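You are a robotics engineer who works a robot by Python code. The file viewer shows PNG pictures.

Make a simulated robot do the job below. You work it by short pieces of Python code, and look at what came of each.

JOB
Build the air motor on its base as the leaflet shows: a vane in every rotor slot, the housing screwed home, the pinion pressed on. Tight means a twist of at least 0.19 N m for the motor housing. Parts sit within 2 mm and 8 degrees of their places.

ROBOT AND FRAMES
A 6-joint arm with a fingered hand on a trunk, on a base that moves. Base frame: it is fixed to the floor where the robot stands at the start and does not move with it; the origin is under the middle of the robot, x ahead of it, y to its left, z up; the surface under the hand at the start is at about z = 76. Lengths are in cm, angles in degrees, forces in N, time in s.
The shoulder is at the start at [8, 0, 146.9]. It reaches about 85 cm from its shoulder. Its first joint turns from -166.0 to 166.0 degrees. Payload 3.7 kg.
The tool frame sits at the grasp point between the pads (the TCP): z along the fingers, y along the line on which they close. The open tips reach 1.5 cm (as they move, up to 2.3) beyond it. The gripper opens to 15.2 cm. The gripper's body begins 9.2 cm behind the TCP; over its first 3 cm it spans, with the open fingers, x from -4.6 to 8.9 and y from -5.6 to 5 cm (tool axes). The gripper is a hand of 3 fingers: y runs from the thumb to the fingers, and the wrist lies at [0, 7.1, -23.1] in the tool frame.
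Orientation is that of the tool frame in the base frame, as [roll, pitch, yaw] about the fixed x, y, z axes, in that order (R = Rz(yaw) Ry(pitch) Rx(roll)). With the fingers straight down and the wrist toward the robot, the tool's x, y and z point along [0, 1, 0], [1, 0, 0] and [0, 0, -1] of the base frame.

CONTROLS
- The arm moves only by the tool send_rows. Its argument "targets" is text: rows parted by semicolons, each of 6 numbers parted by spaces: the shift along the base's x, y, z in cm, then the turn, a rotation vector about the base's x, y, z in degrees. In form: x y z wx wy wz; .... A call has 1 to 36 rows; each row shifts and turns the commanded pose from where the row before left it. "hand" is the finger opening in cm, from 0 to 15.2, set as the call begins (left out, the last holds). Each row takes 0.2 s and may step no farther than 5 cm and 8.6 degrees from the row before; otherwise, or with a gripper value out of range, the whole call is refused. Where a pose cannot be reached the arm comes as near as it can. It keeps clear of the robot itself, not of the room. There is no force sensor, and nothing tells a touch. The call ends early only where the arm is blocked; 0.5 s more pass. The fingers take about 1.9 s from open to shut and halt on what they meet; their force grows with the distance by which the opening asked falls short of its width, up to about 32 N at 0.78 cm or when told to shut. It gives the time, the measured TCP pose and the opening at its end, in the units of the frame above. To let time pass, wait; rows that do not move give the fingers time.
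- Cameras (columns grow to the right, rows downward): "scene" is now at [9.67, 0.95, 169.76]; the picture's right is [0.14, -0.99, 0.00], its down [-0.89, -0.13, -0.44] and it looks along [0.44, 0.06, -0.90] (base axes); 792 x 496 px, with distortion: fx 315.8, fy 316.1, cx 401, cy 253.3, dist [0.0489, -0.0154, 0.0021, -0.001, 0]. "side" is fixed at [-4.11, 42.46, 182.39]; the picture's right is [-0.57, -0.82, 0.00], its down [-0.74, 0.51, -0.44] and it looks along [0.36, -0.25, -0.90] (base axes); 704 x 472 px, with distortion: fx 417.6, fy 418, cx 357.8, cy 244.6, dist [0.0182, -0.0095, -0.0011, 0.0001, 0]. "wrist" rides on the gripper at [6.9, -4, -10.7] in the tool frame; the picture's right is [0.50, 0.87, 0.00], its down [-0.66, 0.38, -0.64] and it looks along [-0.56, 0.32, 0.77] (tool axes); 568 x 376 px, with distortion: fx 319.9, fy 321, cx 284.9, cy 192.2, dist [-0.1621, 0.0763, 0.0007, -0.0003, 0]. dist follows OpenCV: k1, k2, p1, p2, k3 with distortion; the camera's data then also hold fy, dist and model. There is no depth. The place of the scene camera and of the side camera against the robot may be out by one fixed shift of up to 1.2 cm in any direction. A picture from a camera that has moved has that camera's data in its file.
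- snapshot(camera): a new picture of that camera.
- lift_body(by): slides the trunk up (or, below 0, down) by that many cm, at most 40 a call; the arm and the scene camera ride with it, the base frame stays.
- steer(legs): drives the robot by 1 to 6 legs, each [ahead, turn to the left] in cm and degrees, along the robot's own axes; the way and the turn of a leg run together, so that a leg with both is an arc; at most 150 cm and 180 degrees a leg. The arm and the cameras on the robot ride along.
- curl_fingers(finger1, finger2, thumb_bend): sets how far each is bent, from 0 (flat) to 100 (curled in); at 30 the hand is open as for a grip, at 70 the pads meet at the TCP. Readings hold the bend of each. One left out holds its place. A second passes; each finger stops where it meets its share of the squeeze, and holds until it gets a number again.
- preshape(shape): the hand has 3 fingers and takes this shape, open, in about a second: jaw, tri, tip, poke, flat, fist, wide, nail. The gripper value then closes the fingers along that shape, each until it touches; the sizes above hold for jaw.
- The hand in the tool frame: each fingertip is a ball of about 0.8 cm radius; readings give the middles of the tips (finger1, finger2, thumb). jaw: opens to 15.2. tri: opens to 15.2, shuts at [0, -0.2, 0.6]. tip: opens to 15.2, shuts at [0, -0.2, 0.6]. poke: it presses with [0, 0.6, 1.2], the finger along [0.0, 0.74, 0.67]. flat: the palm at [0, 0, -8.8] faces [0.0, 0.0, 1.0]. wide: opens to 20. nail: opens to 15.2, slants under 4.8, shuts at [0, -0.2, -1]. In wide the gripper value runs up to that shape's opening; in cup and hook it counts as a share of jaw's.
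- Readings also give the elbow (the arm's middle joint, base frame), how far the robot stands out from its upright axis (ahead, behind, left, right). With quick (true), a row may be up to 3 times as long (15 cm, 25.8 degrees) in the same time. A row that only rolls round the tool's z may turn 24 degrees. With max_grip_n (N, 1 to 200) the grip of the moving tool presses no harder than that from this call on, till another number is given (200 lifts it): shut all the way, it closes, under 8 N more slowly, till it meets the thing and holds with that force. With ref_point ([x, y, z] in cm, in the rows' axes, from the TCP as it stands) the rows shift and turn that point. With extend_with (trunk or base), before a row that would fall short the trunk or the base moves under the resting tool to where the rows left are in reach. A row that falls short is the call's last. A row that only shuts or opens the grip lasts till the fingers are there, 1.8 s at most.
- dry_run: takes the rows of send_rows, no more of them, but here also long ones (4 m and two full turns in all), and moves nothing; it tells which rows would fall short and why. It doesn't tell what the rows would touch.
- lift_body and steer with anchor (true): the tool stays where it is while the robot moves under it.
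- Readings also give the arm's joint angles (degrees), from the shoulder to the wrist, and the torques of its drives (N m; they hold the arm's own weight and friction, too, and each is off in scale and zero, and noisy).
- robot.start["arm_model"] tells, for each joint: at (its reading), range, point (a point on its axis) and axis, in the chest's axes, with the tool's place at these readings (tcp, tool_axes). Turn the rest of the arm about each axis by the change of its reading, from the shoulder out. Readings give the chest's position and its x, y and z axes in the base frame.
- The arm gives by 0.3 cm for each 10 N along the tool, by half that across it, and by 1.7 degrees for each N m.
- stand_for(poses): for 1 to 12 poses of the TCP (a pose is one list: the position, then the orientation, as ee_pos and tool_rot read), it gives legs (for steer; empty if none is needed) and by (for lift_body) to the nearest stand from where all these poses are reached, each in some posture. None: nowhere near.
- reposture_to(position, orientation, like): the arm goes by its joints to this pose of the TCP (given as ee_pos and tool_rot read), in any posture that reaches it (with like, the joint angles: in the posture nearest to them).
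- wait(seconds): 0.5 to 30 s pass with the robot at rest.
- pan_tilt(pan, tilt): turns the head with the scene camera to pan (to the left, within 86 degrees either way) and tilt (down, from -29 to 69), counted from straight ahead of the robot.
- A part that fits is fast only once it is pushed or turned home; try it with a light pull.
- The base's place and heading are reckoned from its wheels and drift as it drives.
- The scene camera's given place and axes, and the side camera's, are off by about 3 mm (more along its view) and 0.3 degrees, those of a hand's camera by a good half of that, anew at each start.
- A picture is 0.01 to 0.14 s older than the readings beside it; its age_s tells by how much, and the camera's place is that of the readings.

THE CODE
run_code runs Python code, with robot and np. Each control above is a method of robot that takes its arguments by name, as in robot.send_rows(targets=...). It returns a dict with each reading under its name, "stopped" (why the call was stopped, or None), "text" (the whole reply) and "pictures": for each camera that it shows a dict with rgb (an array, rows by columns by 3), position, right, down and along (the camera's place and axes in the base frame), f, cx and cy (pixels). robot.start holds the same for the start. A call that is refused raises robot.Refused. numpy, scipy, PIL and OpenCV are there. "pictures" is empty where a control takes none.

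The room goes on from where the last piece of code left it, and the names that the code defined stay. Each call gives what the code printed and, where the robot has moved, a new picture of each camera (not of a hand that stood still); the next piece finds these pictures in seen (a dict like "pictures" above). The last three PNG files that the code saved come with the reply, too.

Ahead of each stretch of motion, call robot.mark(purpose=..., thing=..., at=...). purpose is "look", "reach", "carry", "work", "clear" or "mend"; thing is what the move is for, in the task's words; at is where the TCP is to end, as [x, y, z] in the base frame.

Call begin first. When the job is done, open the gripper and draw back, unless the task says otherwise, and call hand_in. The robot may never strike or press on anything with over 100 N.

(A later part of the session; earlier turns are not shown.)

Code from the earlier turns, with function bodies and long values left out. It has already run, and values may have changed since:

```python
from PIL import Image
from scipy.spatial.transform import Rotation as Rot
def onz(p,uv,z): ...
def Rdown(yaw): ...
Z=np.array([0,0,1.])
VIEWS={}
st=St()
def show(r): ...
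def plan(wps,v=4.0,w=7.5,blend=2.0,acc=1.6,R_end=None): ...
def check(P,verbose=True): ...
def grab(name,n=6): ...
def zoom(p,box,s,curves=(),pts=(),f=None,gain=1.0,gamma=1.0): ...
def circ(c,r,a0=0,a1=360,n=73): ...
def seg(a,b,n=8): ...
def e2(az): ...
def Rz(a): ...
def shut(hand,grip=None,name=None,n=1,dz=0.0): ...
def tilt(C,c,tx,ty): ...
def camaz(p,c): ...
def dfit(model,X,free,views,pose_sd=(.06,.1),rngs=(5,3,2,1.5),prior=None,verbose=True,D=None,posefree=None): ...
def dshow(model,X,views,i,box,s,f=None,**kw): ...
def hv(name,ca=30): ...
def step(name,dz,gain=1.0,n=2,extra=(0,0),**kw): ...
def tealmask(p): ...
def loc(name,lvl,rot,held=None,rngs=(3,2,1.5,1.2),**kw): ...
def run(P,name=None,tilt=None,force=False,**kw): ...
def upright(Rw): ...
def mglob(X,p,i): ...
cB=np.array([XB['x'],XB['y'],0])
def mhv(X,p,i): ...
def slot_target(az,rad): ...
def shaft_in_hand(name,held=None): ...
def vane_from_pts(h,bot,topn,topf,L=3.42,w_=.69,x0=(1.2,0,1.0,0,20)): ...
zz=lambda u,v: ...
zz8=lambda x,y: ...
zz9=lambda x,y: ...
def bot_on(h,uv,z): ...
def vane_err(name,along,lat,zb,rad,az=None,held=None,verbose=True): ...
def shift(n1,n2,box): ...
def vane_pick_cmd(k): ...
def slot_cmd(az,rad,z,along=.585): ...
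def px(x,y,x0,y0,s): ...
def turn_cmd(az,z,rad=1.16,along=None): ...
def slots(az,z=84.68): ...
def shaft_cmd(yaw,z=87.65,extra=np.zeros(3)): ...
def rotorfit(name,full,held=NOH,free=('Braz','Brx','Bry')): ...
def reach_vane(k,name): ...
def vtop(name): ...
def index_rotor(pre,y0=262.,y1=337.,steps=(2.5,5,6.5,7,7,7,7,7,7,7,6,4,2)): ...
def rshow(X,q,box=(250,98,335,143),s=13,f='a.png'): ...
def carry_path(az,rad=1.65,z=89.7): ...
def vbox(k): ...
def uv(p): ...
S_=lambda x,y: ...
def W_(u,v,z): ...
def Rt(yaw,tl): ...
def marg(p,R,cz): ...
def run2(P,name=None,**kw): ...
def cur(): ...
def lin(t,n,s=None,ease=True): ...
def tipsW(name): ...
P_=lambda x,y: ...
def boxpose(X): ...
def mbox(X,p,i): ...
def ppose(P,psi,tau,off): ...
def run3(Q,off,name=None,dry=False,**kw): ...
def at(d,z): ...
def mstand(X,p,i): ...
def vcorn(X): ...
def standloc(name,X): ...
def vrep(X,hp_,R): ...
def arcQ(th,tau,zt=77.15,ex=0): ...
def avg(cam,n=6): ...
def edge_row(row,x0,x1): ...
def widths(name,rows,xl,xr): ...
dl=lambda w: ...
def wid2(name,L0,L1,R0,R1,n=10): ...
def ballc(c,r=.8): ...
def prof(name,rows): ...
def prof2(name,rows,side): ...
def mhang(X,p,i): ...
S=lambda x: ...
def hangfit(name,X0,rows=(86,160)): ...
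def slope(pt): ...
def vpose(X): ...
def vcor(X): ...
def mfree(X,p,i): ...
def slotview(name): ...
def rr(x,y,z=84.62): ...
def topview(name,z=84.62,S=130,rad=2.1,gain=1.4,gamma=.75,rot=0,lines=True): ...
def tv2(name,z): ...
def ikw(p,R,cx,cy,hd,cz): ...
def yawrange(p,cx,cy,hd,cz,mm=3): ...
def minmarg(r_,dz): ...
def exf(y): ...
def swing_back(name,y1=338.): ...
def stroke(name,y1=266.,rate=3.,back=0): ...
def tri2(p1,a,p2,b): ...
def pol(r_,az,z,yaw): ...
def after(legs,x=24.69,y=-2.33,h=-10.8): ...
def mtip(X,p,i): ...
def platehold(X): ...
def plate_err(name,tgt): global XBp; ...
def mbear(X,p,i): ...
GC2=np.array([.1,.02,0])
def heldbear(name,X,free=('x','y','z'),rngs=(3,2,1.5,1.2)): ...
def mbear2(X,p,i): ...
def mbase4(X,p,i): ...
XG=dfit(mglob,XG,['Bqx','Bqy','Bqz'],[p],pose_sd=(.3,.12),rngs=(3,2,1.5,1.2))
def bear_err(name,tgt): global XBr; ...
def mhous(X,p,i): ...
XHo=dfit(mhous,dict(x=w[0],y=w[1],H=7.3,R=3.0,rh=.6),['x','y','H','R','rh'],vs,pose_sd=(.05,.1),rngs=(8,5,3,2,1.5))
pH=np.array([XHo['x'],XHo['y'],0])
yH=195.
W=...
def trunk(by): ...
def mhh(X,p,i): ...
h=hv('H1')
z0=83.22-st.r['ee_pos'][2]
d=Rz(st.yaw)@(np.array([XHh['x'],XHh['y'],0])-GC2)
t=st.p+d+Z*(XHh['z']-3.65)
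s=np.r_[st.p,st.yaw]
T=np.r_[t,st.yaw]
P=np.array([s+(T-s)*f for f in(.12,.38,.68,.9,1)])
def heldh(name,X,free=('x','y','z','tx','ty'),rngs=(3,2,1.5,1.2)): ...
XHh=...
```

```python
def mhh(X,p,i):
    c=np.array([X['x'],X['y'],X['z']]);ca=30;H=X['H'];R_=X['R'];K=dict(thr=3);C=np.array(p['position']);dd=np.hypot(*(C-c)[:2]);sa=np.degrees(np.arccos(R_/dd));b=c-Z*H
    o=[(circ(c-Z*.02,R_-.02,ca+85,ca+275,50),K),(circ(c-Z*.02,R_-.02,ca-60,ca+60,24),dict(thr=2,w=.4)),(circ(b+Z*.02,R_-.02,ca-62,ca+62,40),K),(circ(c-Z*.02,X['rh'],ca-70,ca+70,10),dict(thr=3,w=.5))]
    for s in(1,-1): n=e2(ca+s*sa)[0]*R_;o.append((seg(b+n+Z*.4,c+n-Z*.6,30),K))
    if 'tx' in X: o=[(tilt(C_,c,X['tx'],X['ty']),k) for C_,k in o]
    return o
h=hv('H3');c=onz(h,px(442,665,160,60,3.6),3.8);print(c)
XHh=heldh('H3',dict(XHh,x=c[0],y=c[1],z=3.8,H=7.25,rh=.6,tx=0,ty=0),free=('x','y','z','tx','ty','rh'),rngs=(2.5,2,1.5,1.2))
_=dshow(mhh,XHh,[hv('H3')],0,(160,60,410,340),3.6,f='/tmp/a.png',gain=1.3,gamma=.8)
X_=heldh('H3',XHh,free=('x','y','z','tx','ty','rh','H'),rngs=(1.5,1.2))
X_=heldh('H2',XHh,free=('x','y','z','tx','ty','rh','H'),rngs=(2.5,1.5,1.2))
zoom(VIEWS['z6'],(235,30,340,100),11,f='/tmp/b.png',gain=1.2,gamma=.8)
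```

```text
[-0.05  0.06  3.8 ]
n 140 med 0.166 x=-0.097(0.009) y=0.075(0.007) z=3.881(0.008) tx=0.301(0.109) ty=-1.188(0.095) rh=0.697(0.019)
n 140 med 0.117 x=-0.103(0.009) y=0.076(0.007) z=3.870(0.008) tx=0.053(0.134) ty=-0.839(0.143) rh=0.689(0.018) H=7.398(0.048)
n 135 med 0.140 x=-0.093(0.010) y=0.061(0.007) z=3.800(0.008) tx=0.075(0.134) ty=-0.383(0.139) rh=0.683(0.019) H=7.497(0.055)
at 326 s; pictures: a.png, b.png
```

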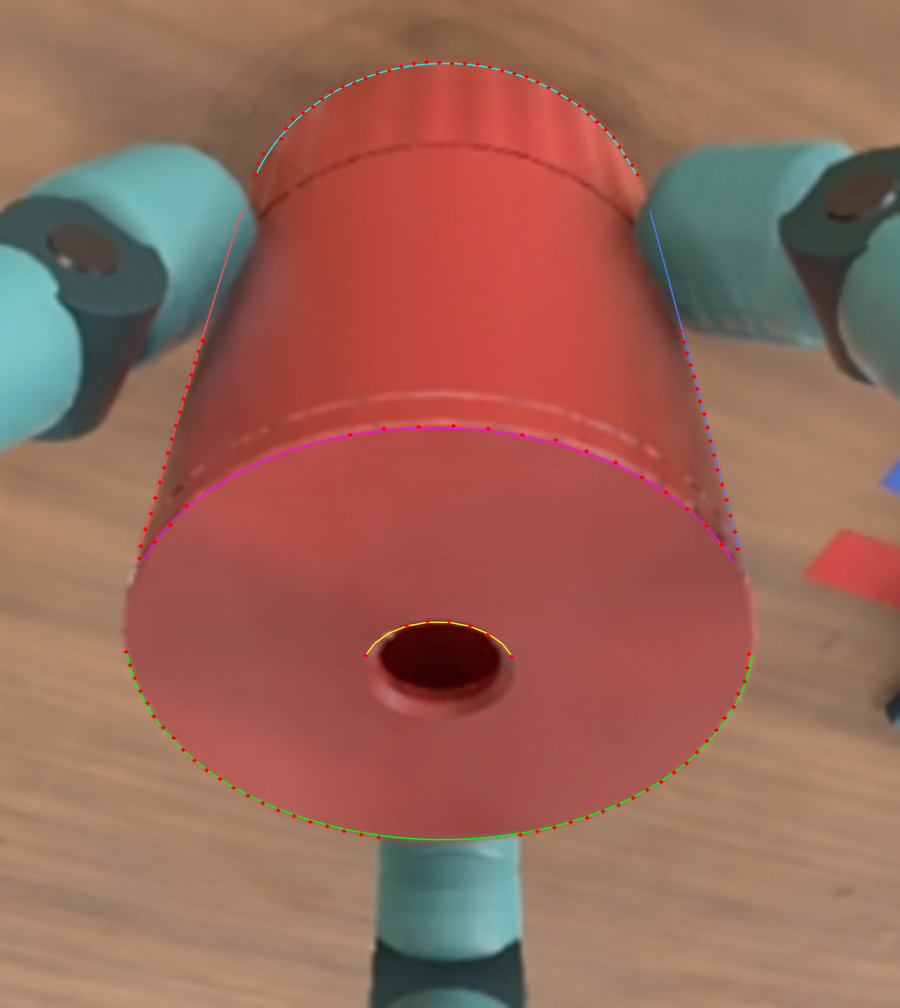

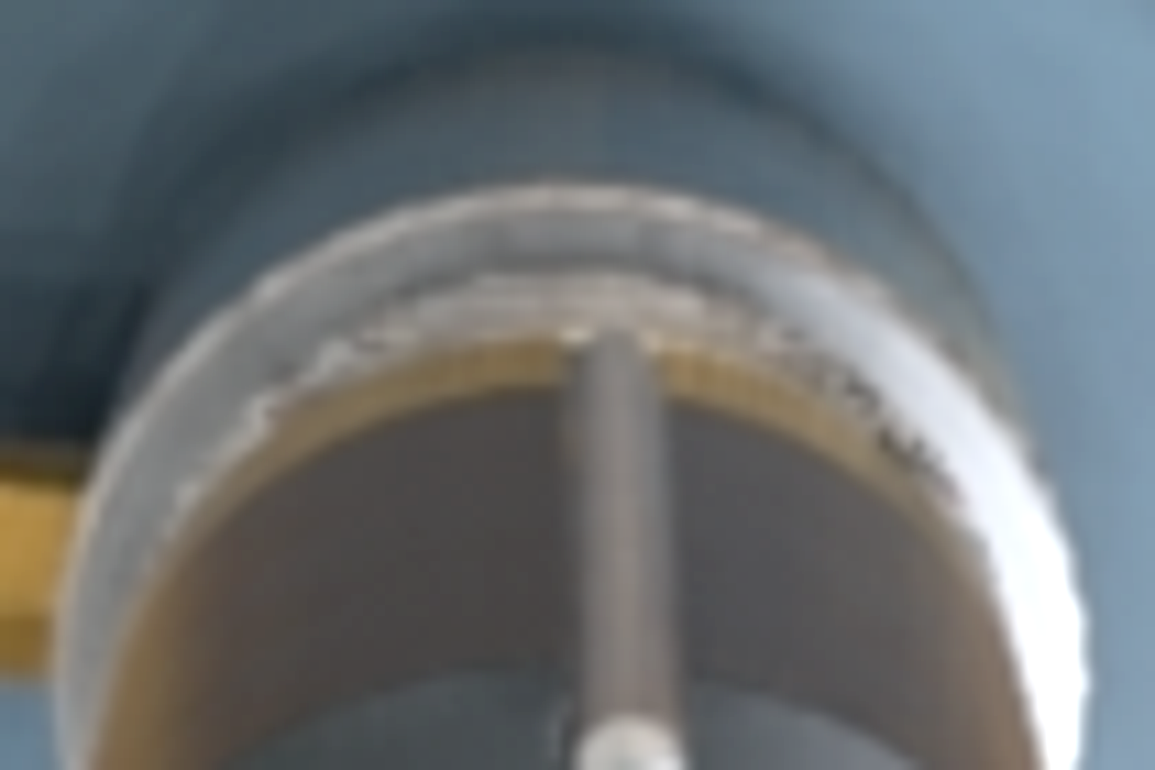

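```python
def mhh(X,p,i):
    s=str(i) if 'x'+str(i) in X else ''
    c=np.array([X['x'+s],X['y'+s],X['z'+s]]);H=X['H'];R_=X['R'];K=dict(thr=3);C=np.array(p['position']);ca=np.round(camaz(p,c)/2)*2 if 'ca' not in p else 30;dd=np.hypot(*(C-c)[:2]);sa=np.degrees(np.arccos(R_/dd));b=c-Z*H
    o=[(circ(c-Z*.02,R_-.02,ca+95,ca+265,50),K),(circ(c-Z*.02,R_-.02,ca-60,ca+60,24),dict(thr=2,w=.3)),(circ(b+Z*.02,X['Rb'],ca-60,ca+60,40),K),(circ(b+Z*X['hs'],R_,ca-55,ca+55,30),dict(thr=2,wt=(1,0,0),sign=X.get('sg',1),w=.5))]
    for k in(1,-1): n=e2(ca+k*sa)[0]*R_;o.append((seg(b+n+Z*2.2,c+n-Z*.6,30),K))
    if 'tx'+s in X: o=[(tilt(C_,c,X['tx'+s],X['ty'+s]),k) for C_,k in o]
    return o
for n in('H0','H1'): VIEWS[n]['mask']=tealmask(VIEWS[n])
vs=[VIEWS[n] for n in('B1','B3','H0','H1')]
XHo2=dfit(mhh,dict(x=71.36,y=-52.72,z=83.22,H=7.22,R=2.86,Rb=2.84,hs=2.0),['x','y','z','H','R','Rb','hs'],vs,pose_sd=(.1,.1),rngs=(4,3,2,1.5,1.2),prior=lambda Y:[(Y['z']-Y['H']-75.98)/.05])
Y=dict(XHh,**{k:XHo2[k] for k in('H','R','Rb','hs')})
X_=heldh('H2',Y,rngs=(2.5,1.5,1.2));XHh=heldh('H3',Y,rngs=(2.5,1.5,1.2))
_=dshow(mhh,XHh,[hv('H3')],0,(160,60,410,340),3.6,f='/tmp/a.png',gain=1.3,gamma=.8)
```

```text
n 601 med 0.174 x=71.384(0.062) y=-52.740(0.054) z=83.295(0.041) H=7.328(0.030) R=2.850(0.009) Rb=2.825(0.016) hs=1.671(0.035)
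 D [[0.024, 0.03, 0.027, -0.002, 0.023, 0.012], [-0.036, -0.048, 0.051, -0.013, 0.0, -0.017], [-0.019, 0.045, -0.039, 0.0, 0.013, 0.007], [0.03, -0.027, 0.013, 0.003, -0.065, -0.006]]
n 150 med 0.188 x=-0.063(0.011) y=0.076(0.008) z=3.841(0.007) tx=0.328(0.131) ty=-0.742(0.107)
n 148 med 0.130 x=-0.078(0.009) y=0.087(0.007) z=3.899(0.006) tx=0.193(0.114) ty=-0.982(0.096)
at 326 s; pictures: a.png
```

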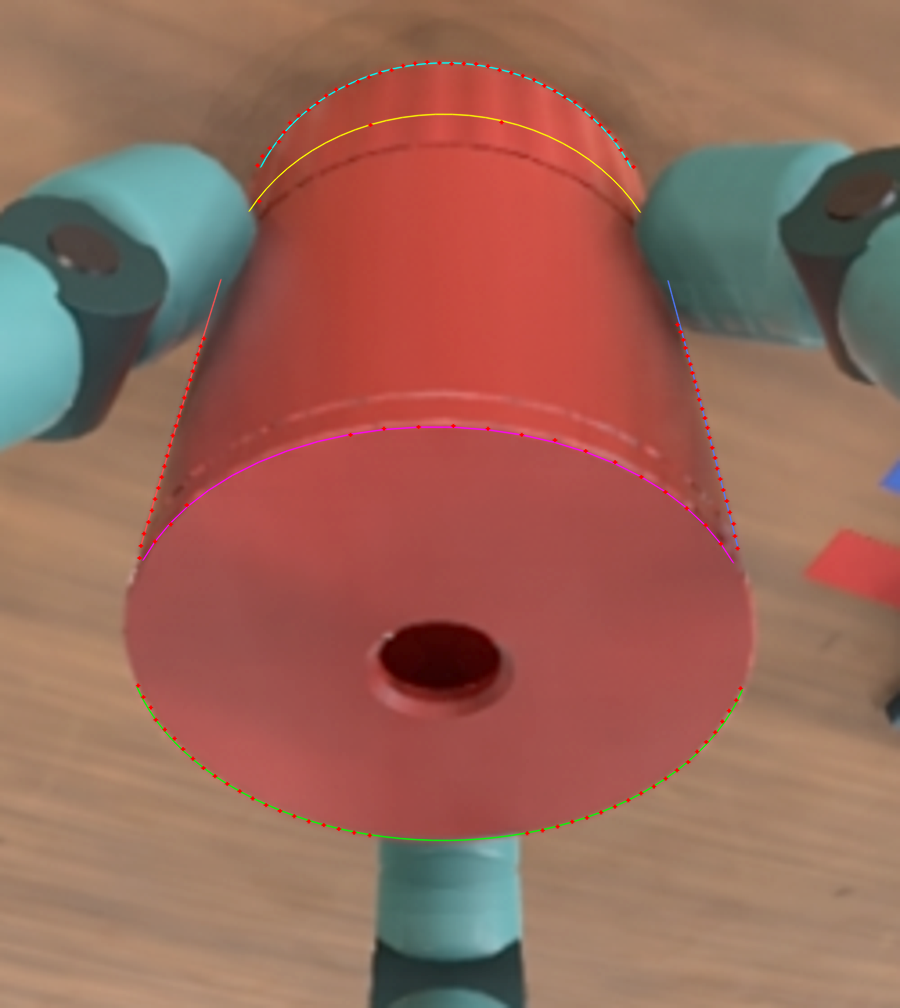

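```python
XHh['hs']=2.3
for z in(92.3,88,84.2,83):
    print(z,[(y,int(ikw([*cB[:2],z],Rdown(y),24.95,-2.3,-10.8,148.1)[1])) for y in(345,340,335,330,320,240,200,170,140,100,20,10,5,0)])
r=trunk(25.9)
print(r['trunk travel left (down, up)'])
```

```text
92.3 [(345, -1), (340, 5), (335, 12), (330, 19), (320, 31), (240, 0), (200, -14), (170, -18), (140, -14), (100, 0), (20, 31), (10, 19), (5, 12), (0, 6)]
88 [(345, 0), (340, 7), (335, 15), (330, 22), (320, 35), (240, 8), (200, -4), (170, -7), (140, -4), (100, 8), (20, 36), (10, 22), (5, 15), (0, 8)]
84.2 [(345, 0), (340, 9), (335, 18), (330, 26), (320, 40), (240, 16), (200, 5), (170, 3), (140, 5), (100, 16), (20, 40), (10, 26), (5, 18), (0, 10)]
83 [(345, 1), (340, 10), (335, 19), (330, 27), (320, 42), (240, 19), (200, 9), (170, 8), (140, 9), (100, 18), (20, 42), (10, 28), (5, 19), (0, 11)]
t 330.1 stop None ee [71.57, -52.57, 107.3] [179.8, 0.1, -165.0] w 5.23 | cmd [ 71.76 -52.47 107.4 ] 195.0
  q [37.8, 53.3, 0.0, 45.0, -18.5, -62.8, -150.5] tq [-0.09, 15.77, -0.45, 3.72, -0.29, 0.7, -0.07] tips [[2.89, 1.68, 0.6], [-2.97, 1.74, 0.59], [0.02, -3.37, 0.62]] bend [57.0, 56.0, 56.0] chest [25.06, -2.4, 147.51] [24.69, -2.33, -10.8]
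[-83.9, 0.1]
at 330 s; pictures: scene, wrist, side
```

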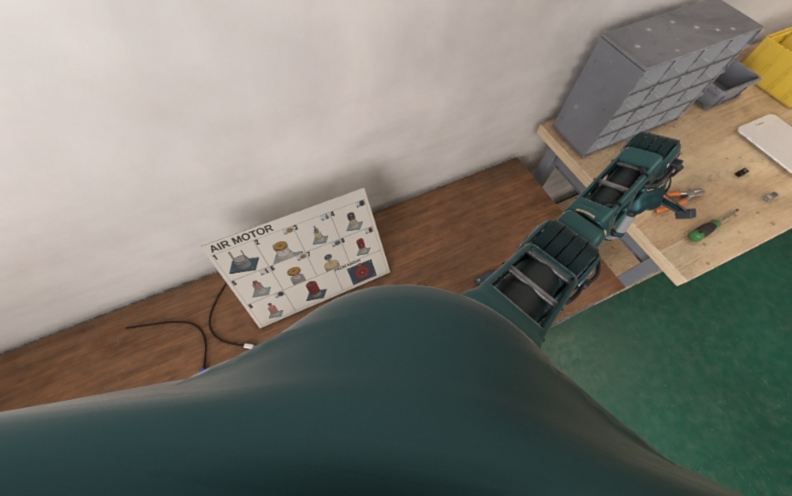

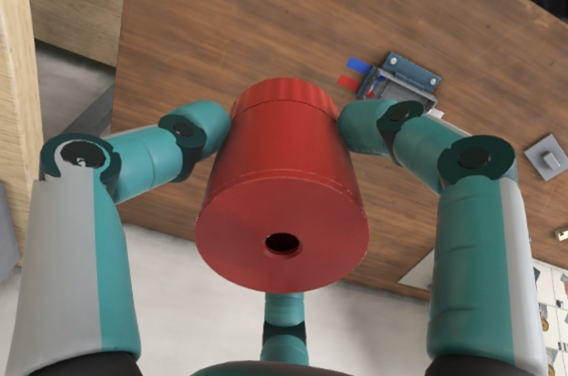

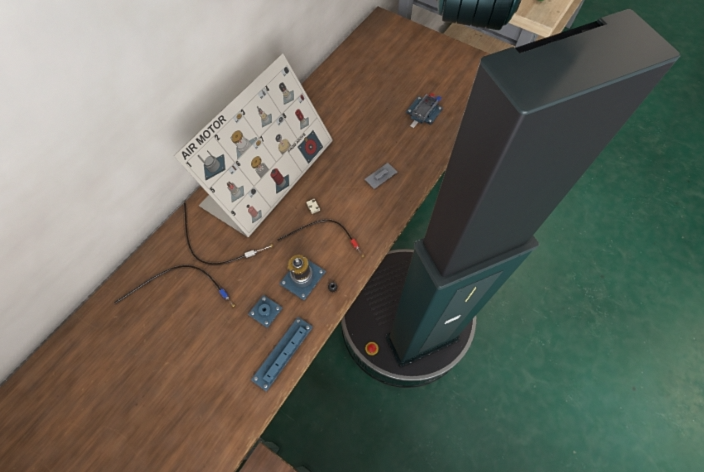

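```python
yS=334.
cb=np.array([XHh['x'],XHh['y'],XHh['z']])+Rot.from_rotvec(np.radians([XHh['tx'],XHh['ty'],0])).as_matrix()@(-Z*XHh['H']);print(cb)
t=np.array([*cB[:2],92.7])-Rz(yS)@(cb*[1,1,0])-np.array([-.35,-.2,0])
W=[pol(52,-40,104,206),pol(43,-18,100.5,229),pol(37.5,8,98,257),pol(35,34,96.5,285),pol(34.8,58,95.5,311),(t[0]+1.2,t[1]-.3,94.6,yS-2.5),(*t,yS)]
P=plan(W,v=4.6,w=8.2,blend=3.5,acc=1.1);print(check(P))
r=run(P);grab('H4',10)
def hous_err(name,lvl=4,verbose=True):
    global XHh
    XHh=heldh(name,XHh,rngs=(2,1.5,1.2))
    Rt_=Rot.from_rotvec(np.radians([XHh['tx'],XHh['ty'],0])).as_matrix();ct=np.array([XHh['x'],XHh['y'],XHh['z']]);cb=ct-Rt_[:,2]*XHh['H']
    held=np.vstack([circ(c_,2.92,0,360,36) for c_ in(ct,cb)])
    hp_,R=loc(name,lvl,False,held=held);wt,wb=hp_+R@ct,hp_+R@cb
    print(' top',np.round(wt-cB,3).tolist(),'bottom',np.round(wb-cB,3).tolist(),'tilt fix',upright(R@Rt_));return wt,wb
wt,wb=hous_err('H4')
_=dshow(mglob,XG,[VIEWS['H4']],0,(20,0,420,250),3,f='/tmp/a.png')
```

```text
[ 0.05  0.11 -3.43]
rows 26 min margin 12.6 at 23 end q [ -94.5    -2.75    0.    105.78  -13.67  -65.34 -159.06]
12.634888312646666
rows 26 min margin 12.6 at 23 end q [ -94.5    -2.75    0.    105.78  -13.67  -65.34 -159.06]
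t 335.8 stop None ee [38.89, 30.46, 92.5] [179.5, -0.1, -26.4] w 5.21 | cmd [39.19 30.4  92.7 ] 334.0
  q [-95.2, -2.6, 0.0, 105.2, -14.3, -65.6, -158.0] tq [0.14, 4.99, -0.45, 3.67, -0.19, 0.9, -0.04] tips [[2.73, 1.62, 0.57], [-2.97, 1.74, 0.59], [0.02, -3.37, 0.62]] bend [57.0, 56.0, 56.0] chest [24.99, -2.29, 147.6] [24.69, -2.33, -10.8]
n 107 med 0.103 x=-0.092(0.012) y=0.117(0.007) z=3.896(0.008) tx=0.248(0.105) ty=-0.999(0.128)
n 213 med 0.093 
 D [[-0.055, -0.001, 0.066, -0.081, 0.005, 0.059]]
 hand [38.692, 30.383, 92.537] [ -0.46  -0.18 -26.38] minus cmd [-0.499, -0.019, -0.163] dyaw -0.38
 top [-0.269, 0.281, 96.431] bottom [-0.146, 0.19, 89.104] tilt fix [ 0.71  0.96 -0.  ]
at 336 s; pictures: scene, wrist, side, a.png
```

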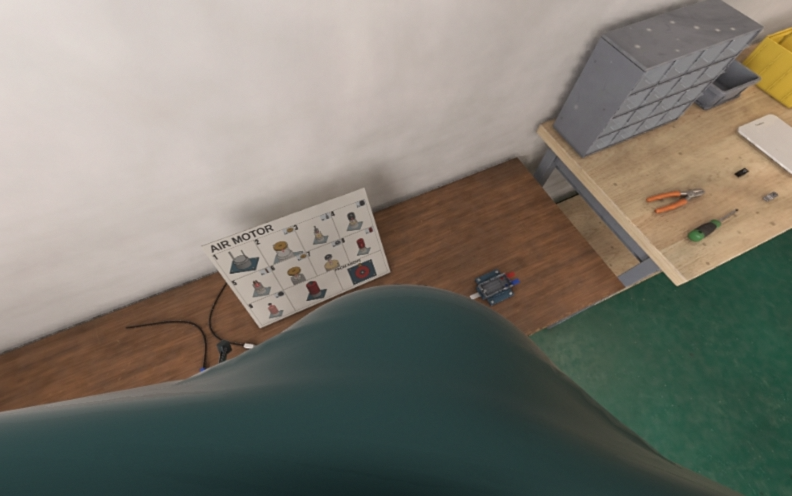

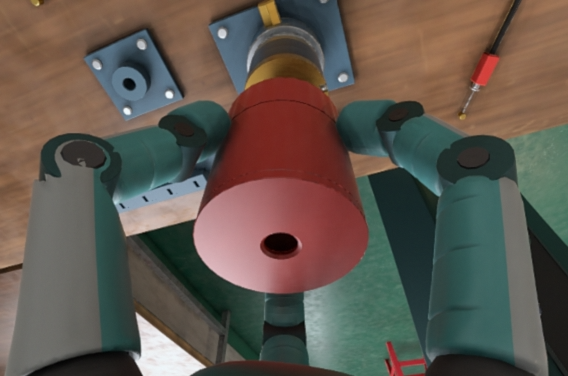

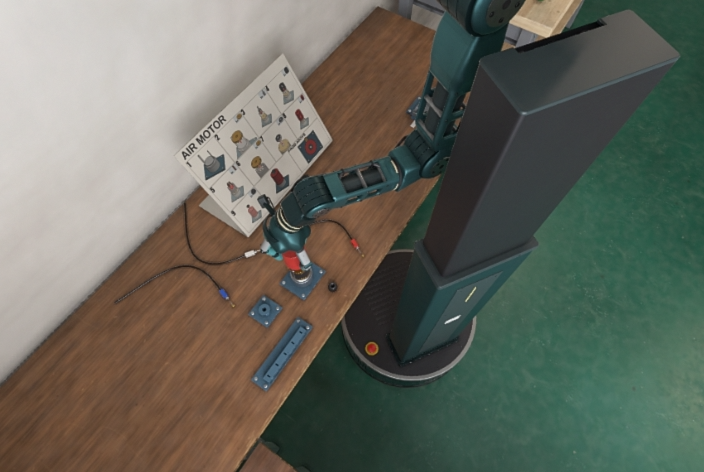

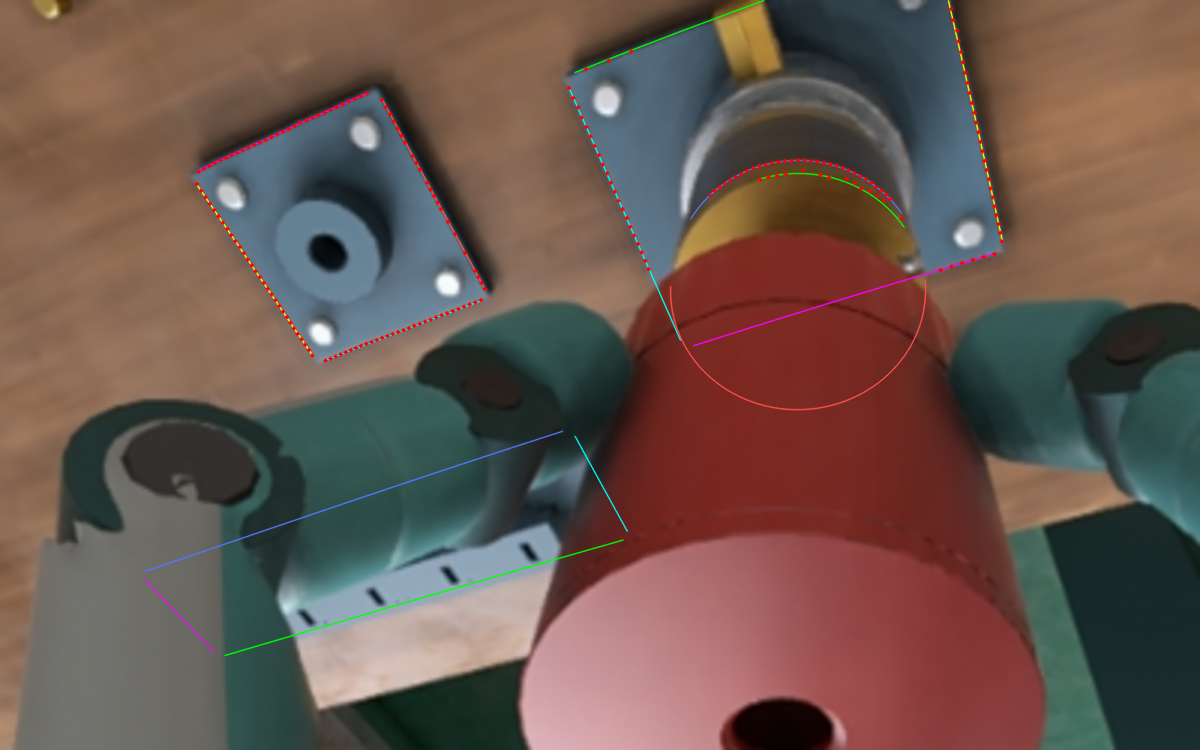

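```python
e=np.array([.20,-.22]);ea=0
r=step(None,-3.25,n=5,tilt=[.7,.95,0]);grab('H5',10)
wt,wb=hous_err('H5')
zoom(VIEWS['H5'],(215,20,355,130),8,f='/tmp/a.png',gain=1.4,gamma=.75)
```

```text
rows 5 min margin 13.0 at 0 end q [ -93.9    -3.39    0.     99.23  -14.17  -58.19 -157.74]
t 337.3 stop None ee [39.05, 29.98, 89.27] [179.9, 1.1, -26.3] w 5.22 | cmd [39.39 30.18 89.45] 334.0
  q [-93.7, -3.9, 0.0, 99.5, -13.3, -57.6, -157.3] tq [-0.21, 4.6, -0.48, 3.5, -0.28, 0.87, 0.0] tips [[2.73, 1.62, 0.57], [-2.97, 1.74, 0.59], [0.02, -3.37, 0.62]] bend [57.0, 56.0, 56.0] chest [24.99, -2.28, 147.6] [24.69, -2.33, -10.8]
n 100 med 0.110 x=-0.089(0.010) y=0.120(0.007) z=3.898(0.009) tx=0.237(0.125) ty=-1.030(0.122)
n 156 med 0.091 
 D [[0.073, -0.106, -0.005, 0.067, 0.029, 0.003]]
 hand [38.931, 29.98, 89.296] [ -0.05   1.28 -26.41] minus cmd [-0.46, -0.202, -0.154] dyaw -0.41
 top [0.052, -0.19, 93.195] bottom [0.033, -0.154, 85.866] tilt fix [-0.28 -0.15  0.  ]
at 337 s; pictures: scene, wrist, side, a.png
```

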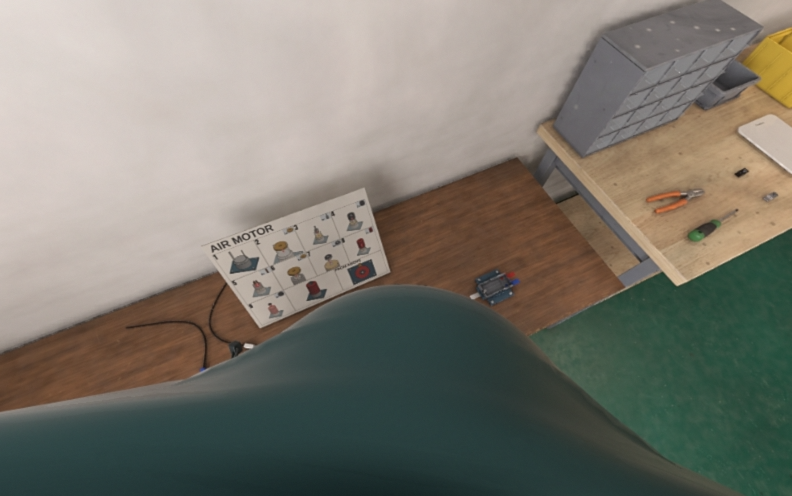

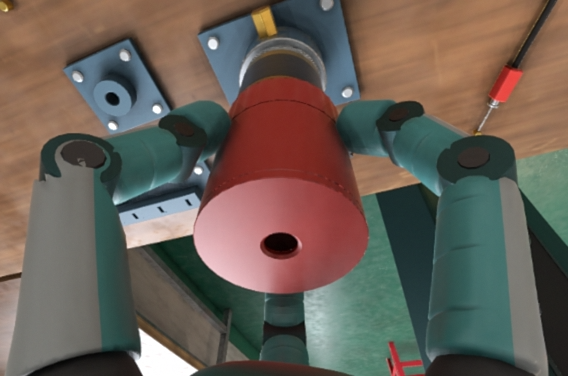

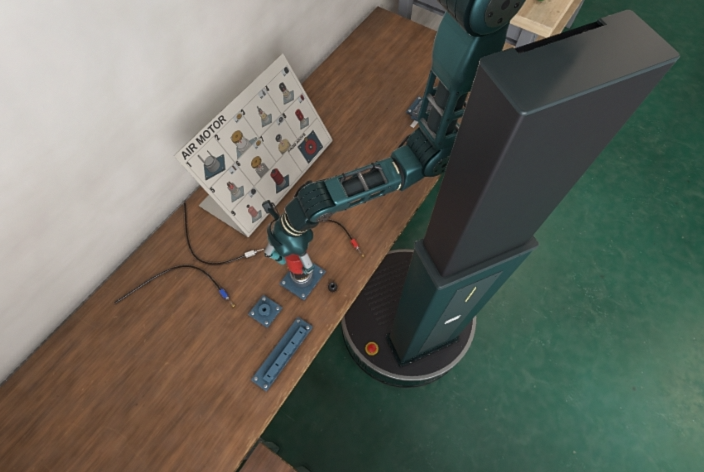

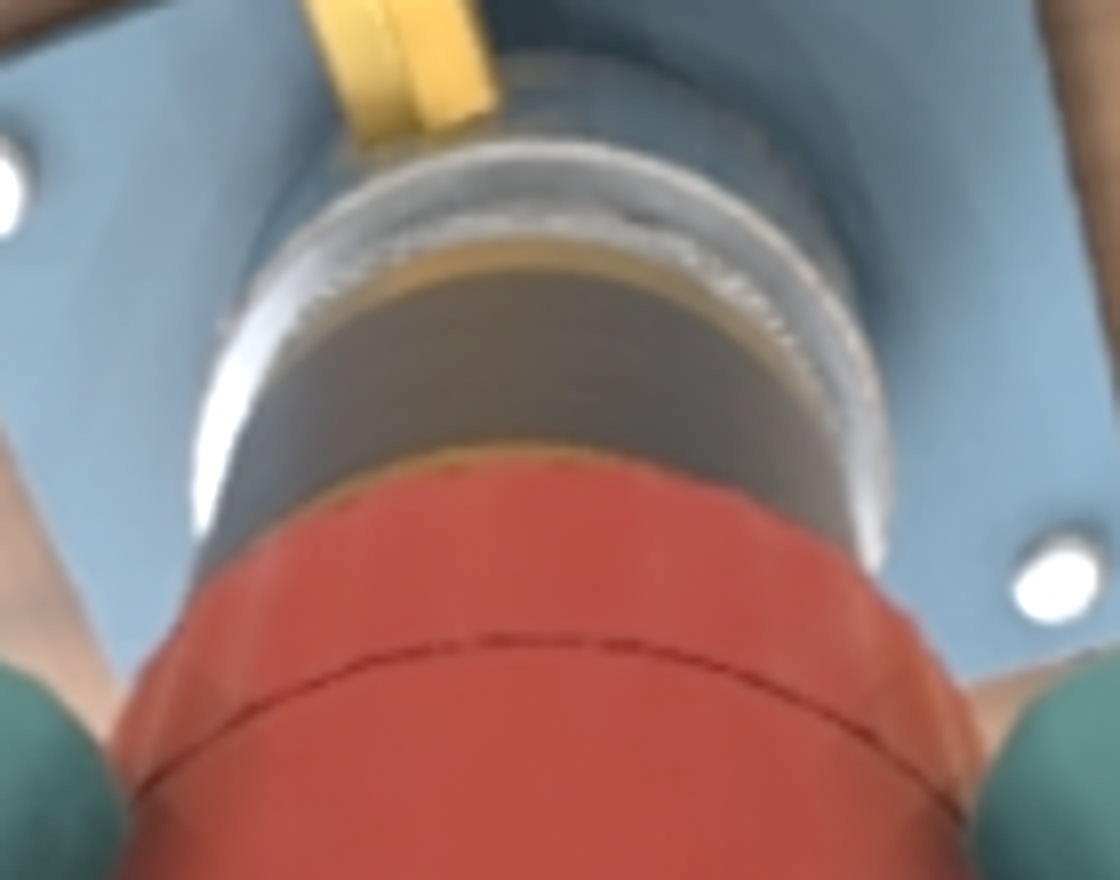

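```python
e=np.array([-.02,.17])
r=step(None,-.17,n=2,tilt=[.55,.85,0]);grab('H6',10)
wt,wb=hous_err('H6')
```

```text
rows 2 min margin 14.4 at 0 end q [ -93.98   -3.11    0.     98.58  -14.29  -57.84 -157.54]
t 338.2 stop None ee [39.1, 30.27, 89.11] [180.0, 1.2, -26.4] w 5.2 | cmd [39.37 30.35 89.28] 334.0
  q [-93.6, -3.5, 0.0, 98.6, -13.3, -57.1, -157.2] tq [-0.4, 5.25, -0.39, 3.46, -0.26, 0.85, 0.0] tips [[2.73, 1.62, 0.57], [-2.97, 1.74, 0.59], [0.02, -3.37, 0.62]] bend [57.0, 56.0, 56.0] chest [24.99, -2.31, 147.6] [24.69, -2.33, -10.8]
n 110 med 0.102 x=-0.092(0.010) y=0.121(0.007) z=3.891(0.009) tx=0.140(0.131) ty=-0.905(0.119)
n 141 med 0.077 
 D [[-0.024, 0.008, 0.018, 0.052, 0.04, -0.033]]
 hand [39.009, 30.22, 89.096] [  0.06   1.32 -26.3 ] minus cmd [-0.362, -0.132, -0.184] dyaw -0.30
 top [0.125, 0.045, 92.988] bottom [0.089, 0.091, 85.66] tilt fix [-0.36 -0.28  0.  ]
at 338 s; pictures: scene, wrist, side
```

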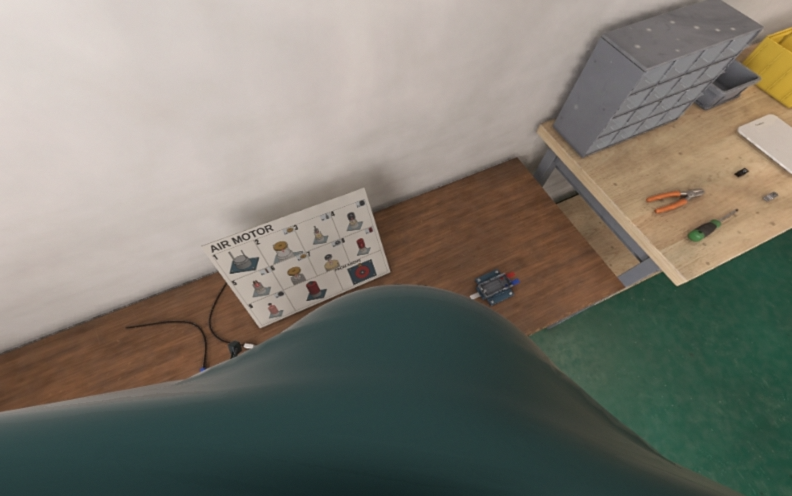

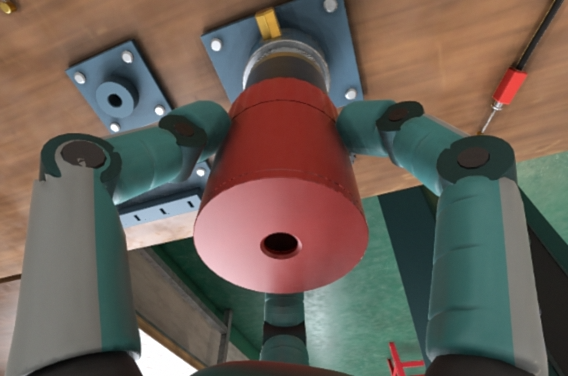

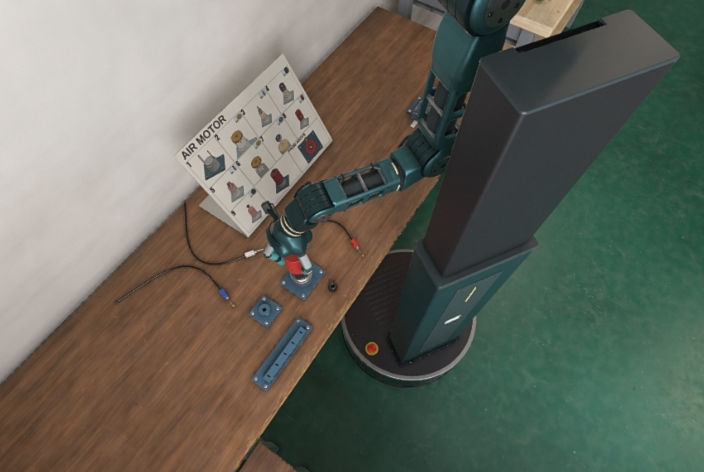

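```python
s=np.r_[st.p,st.yaw];d=np.array([-.07,-.055,0,0])
P=np.array([s+d+[0,0,z,0] for z in(0,-.06,-.2,-.4,-.55)])
r=run(P);grab('H7',10)
wt,wb=hous_err('H7')
```

```text
rows 5 min margin 14.6 at 0 end q [ -94.11   -3.13    0.     97.4   -14.57  -56.72 -157.03]
t 339.7 stop None ee [39.11, 30.11, 88.66] [180.0, 1.2, -26.4] w 5.2 | cmd [39.3  30.3  88.73] 334.0
  q [-93.6, -3.7, 0.0, 97.7, -13.5, -56.0, -156.9] tq [-0.15, 4.9, -0.47, 3.46, -0.23, 0.86, -0.03] tips [[2.73, 1.62, 0.57], [-2.97, 1.74, 0.59], [0.02, -3.37, 0.62]] bend [57.0, 56.0, 56.0] chest [24.99, -2.29, 147.6] [24.69, -2.33, -10.8]
n 114 med 0.111 x=-0.094(0.009) y=0.127(0.007) z=3.888(0.009) tx=0.017(0.125) ty=-0.957(0.107)
n 129 med 0.078 
 D [[-0.004, -0.119, 0.017, 0.063, 0.042, 0.03]]
 hand [38.97, 30.057, 88.556] [  0.04   1.24 -26.39] minus cmd [-0.331, -0.24, -0.174] dyaw -0.39
 top [0.083, -0.109, 92.446] bottom [0.055, -0.086, 85.117] tilt fix [-0.18 -0.22  0.  ]
at 340 s; pictures: scene, wrist, side
```

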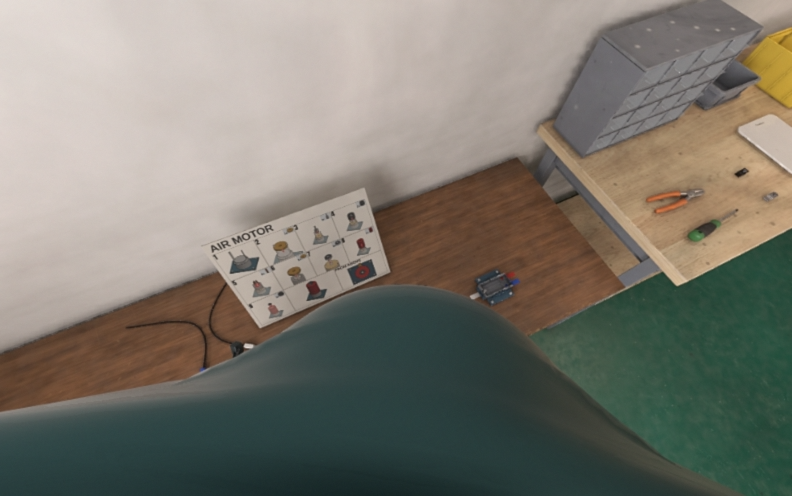

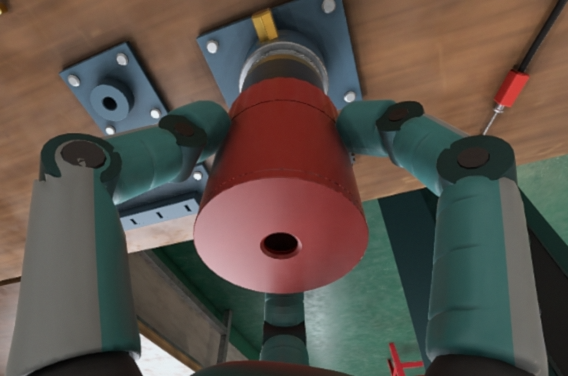

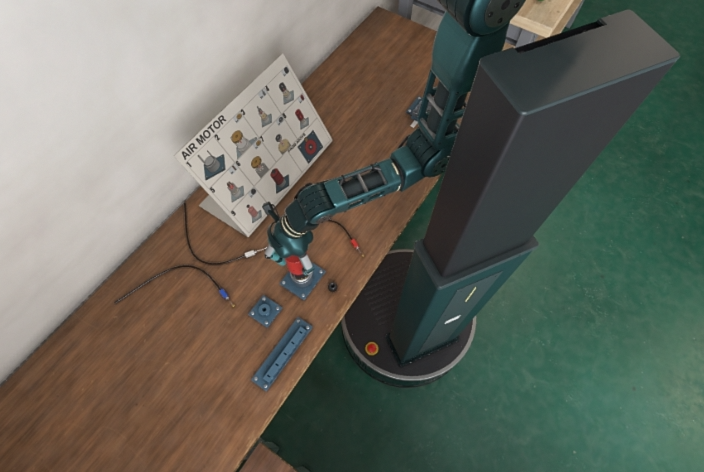

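```python
e=np.array([-.05,.07])
r=step(None,-3.65,n=7);grab('H8',10)
wt,wb=hous_err('H8')
zoom(VIEWS['H8'],(215,30,355,140),8,f='/tmp/a.png',gain=1.4,gamma=.75)
```

```text
rows 7 min margin 15.4 at 0 end q [ -94.23   -2.26    0.     88.47  -16.28  -48.98 -154.2 ]
t 341.6 stop None ee [38.98, 30.22, 85.05] [180.0, 1.2, -26.4] w 5.21 | cmd [39.25 30.37 85.08] 334.0
  q [-93.7, -2.7, 0.0, 88.7, -15.1, -48.4, -154.3] tq [-0.24, 5.46, -0.45, 3.25, -0.26, 0.98, -0.02] tips [[2.73, 1.62, 0.57], [-2.97, 1.74, 0.59], [0.02, -3.37, 0.62]] bend [57.0, 57.0, 56.0] chest [24.99, -2.3, 147.6] [24.69, -2.33, -10.8]
n 120 med 0.121 x=-0.072(0.009) y=0.136(0.007) z=3.905(0.008) tx=0.062(0.106) ty=-0.980(0.101)
n 86 med 0.105 
 D [[0.136, -0.091, 0.018, 0.069, 0.024, 0.03]]
 hand [38.962, 30.189, 84.941] [  0.03   1.34 -26.37] minus cmd [-0.289, -0.178, -0.139] dyaw -0.37
 top [0.105, 0.019, 88.847] bottom [0.069, 0.05, 81.518] tilt fix [-0.25 -0.28  0.  ]
at 342 s; pictures: scene, wrist, side, a.png
```

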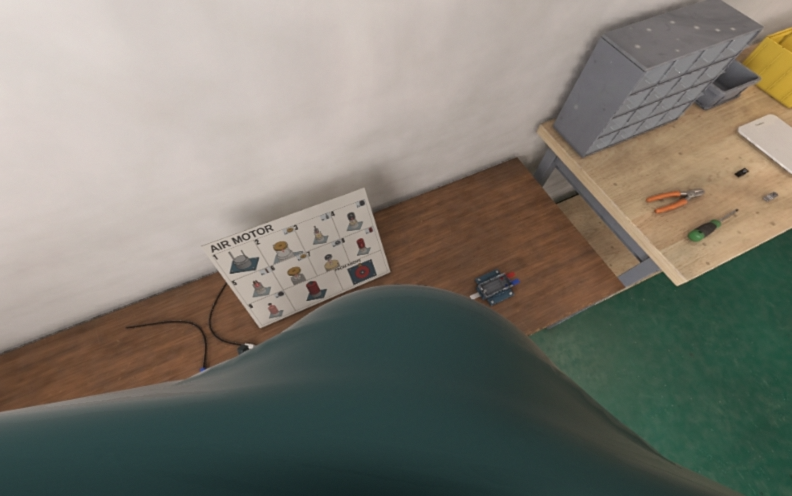

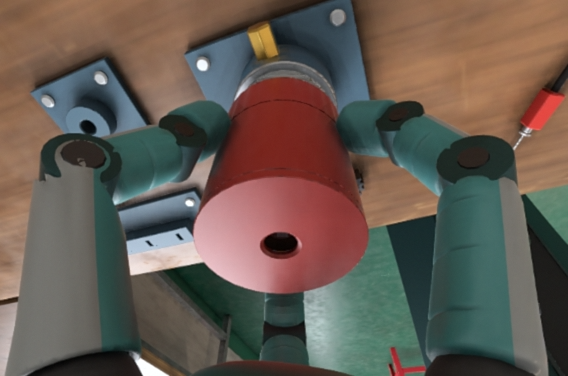

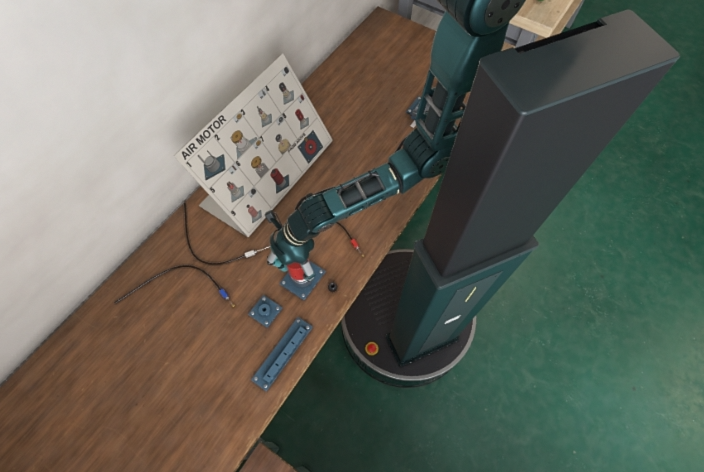

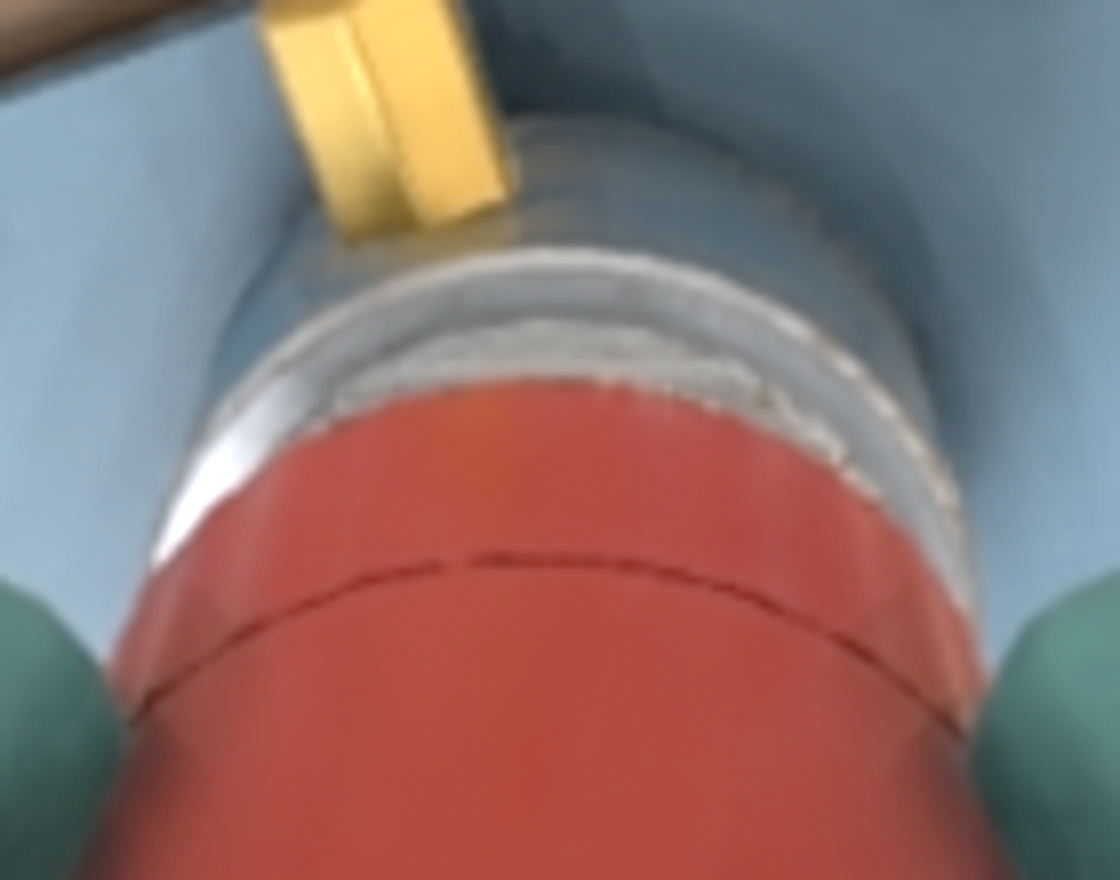

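```python
import inspect
p=VIEWS['H8']
zoom(p,(0,0,568,376),2,f='a.png')
s=robot.snapshot(camera='side')['pictures']['side']; c=robot.snapshot(camera='scene')['pictures']['scene']
Image.fromarray(s['rgb']).resize((1408,944),Image.BICUBIC).save('b.png')
Image.fromarray(c['rgb']).resize((1584,992),Image.BICUBIC).save('c.png')
print(XHh)
```

```text
{'x': np.float64(-0.07177661329965566), 'y': np.float64(0.13573225592882648), 'z': np.float64(3.9045259738889153), 'H': np.float64(7.328410325345075), 'R': np.float64(2.850059190019504), 'rh': np.float64(0.6966676796414938), 'tx': np.float64(0.0620941651159192), 'ty': np.float64(-0.9801682636400134), 'Rb': np.float64(2.8249836606066205), 'hs': 2.3}
at 342 s; pictures: a.png, b.png, c.png
```

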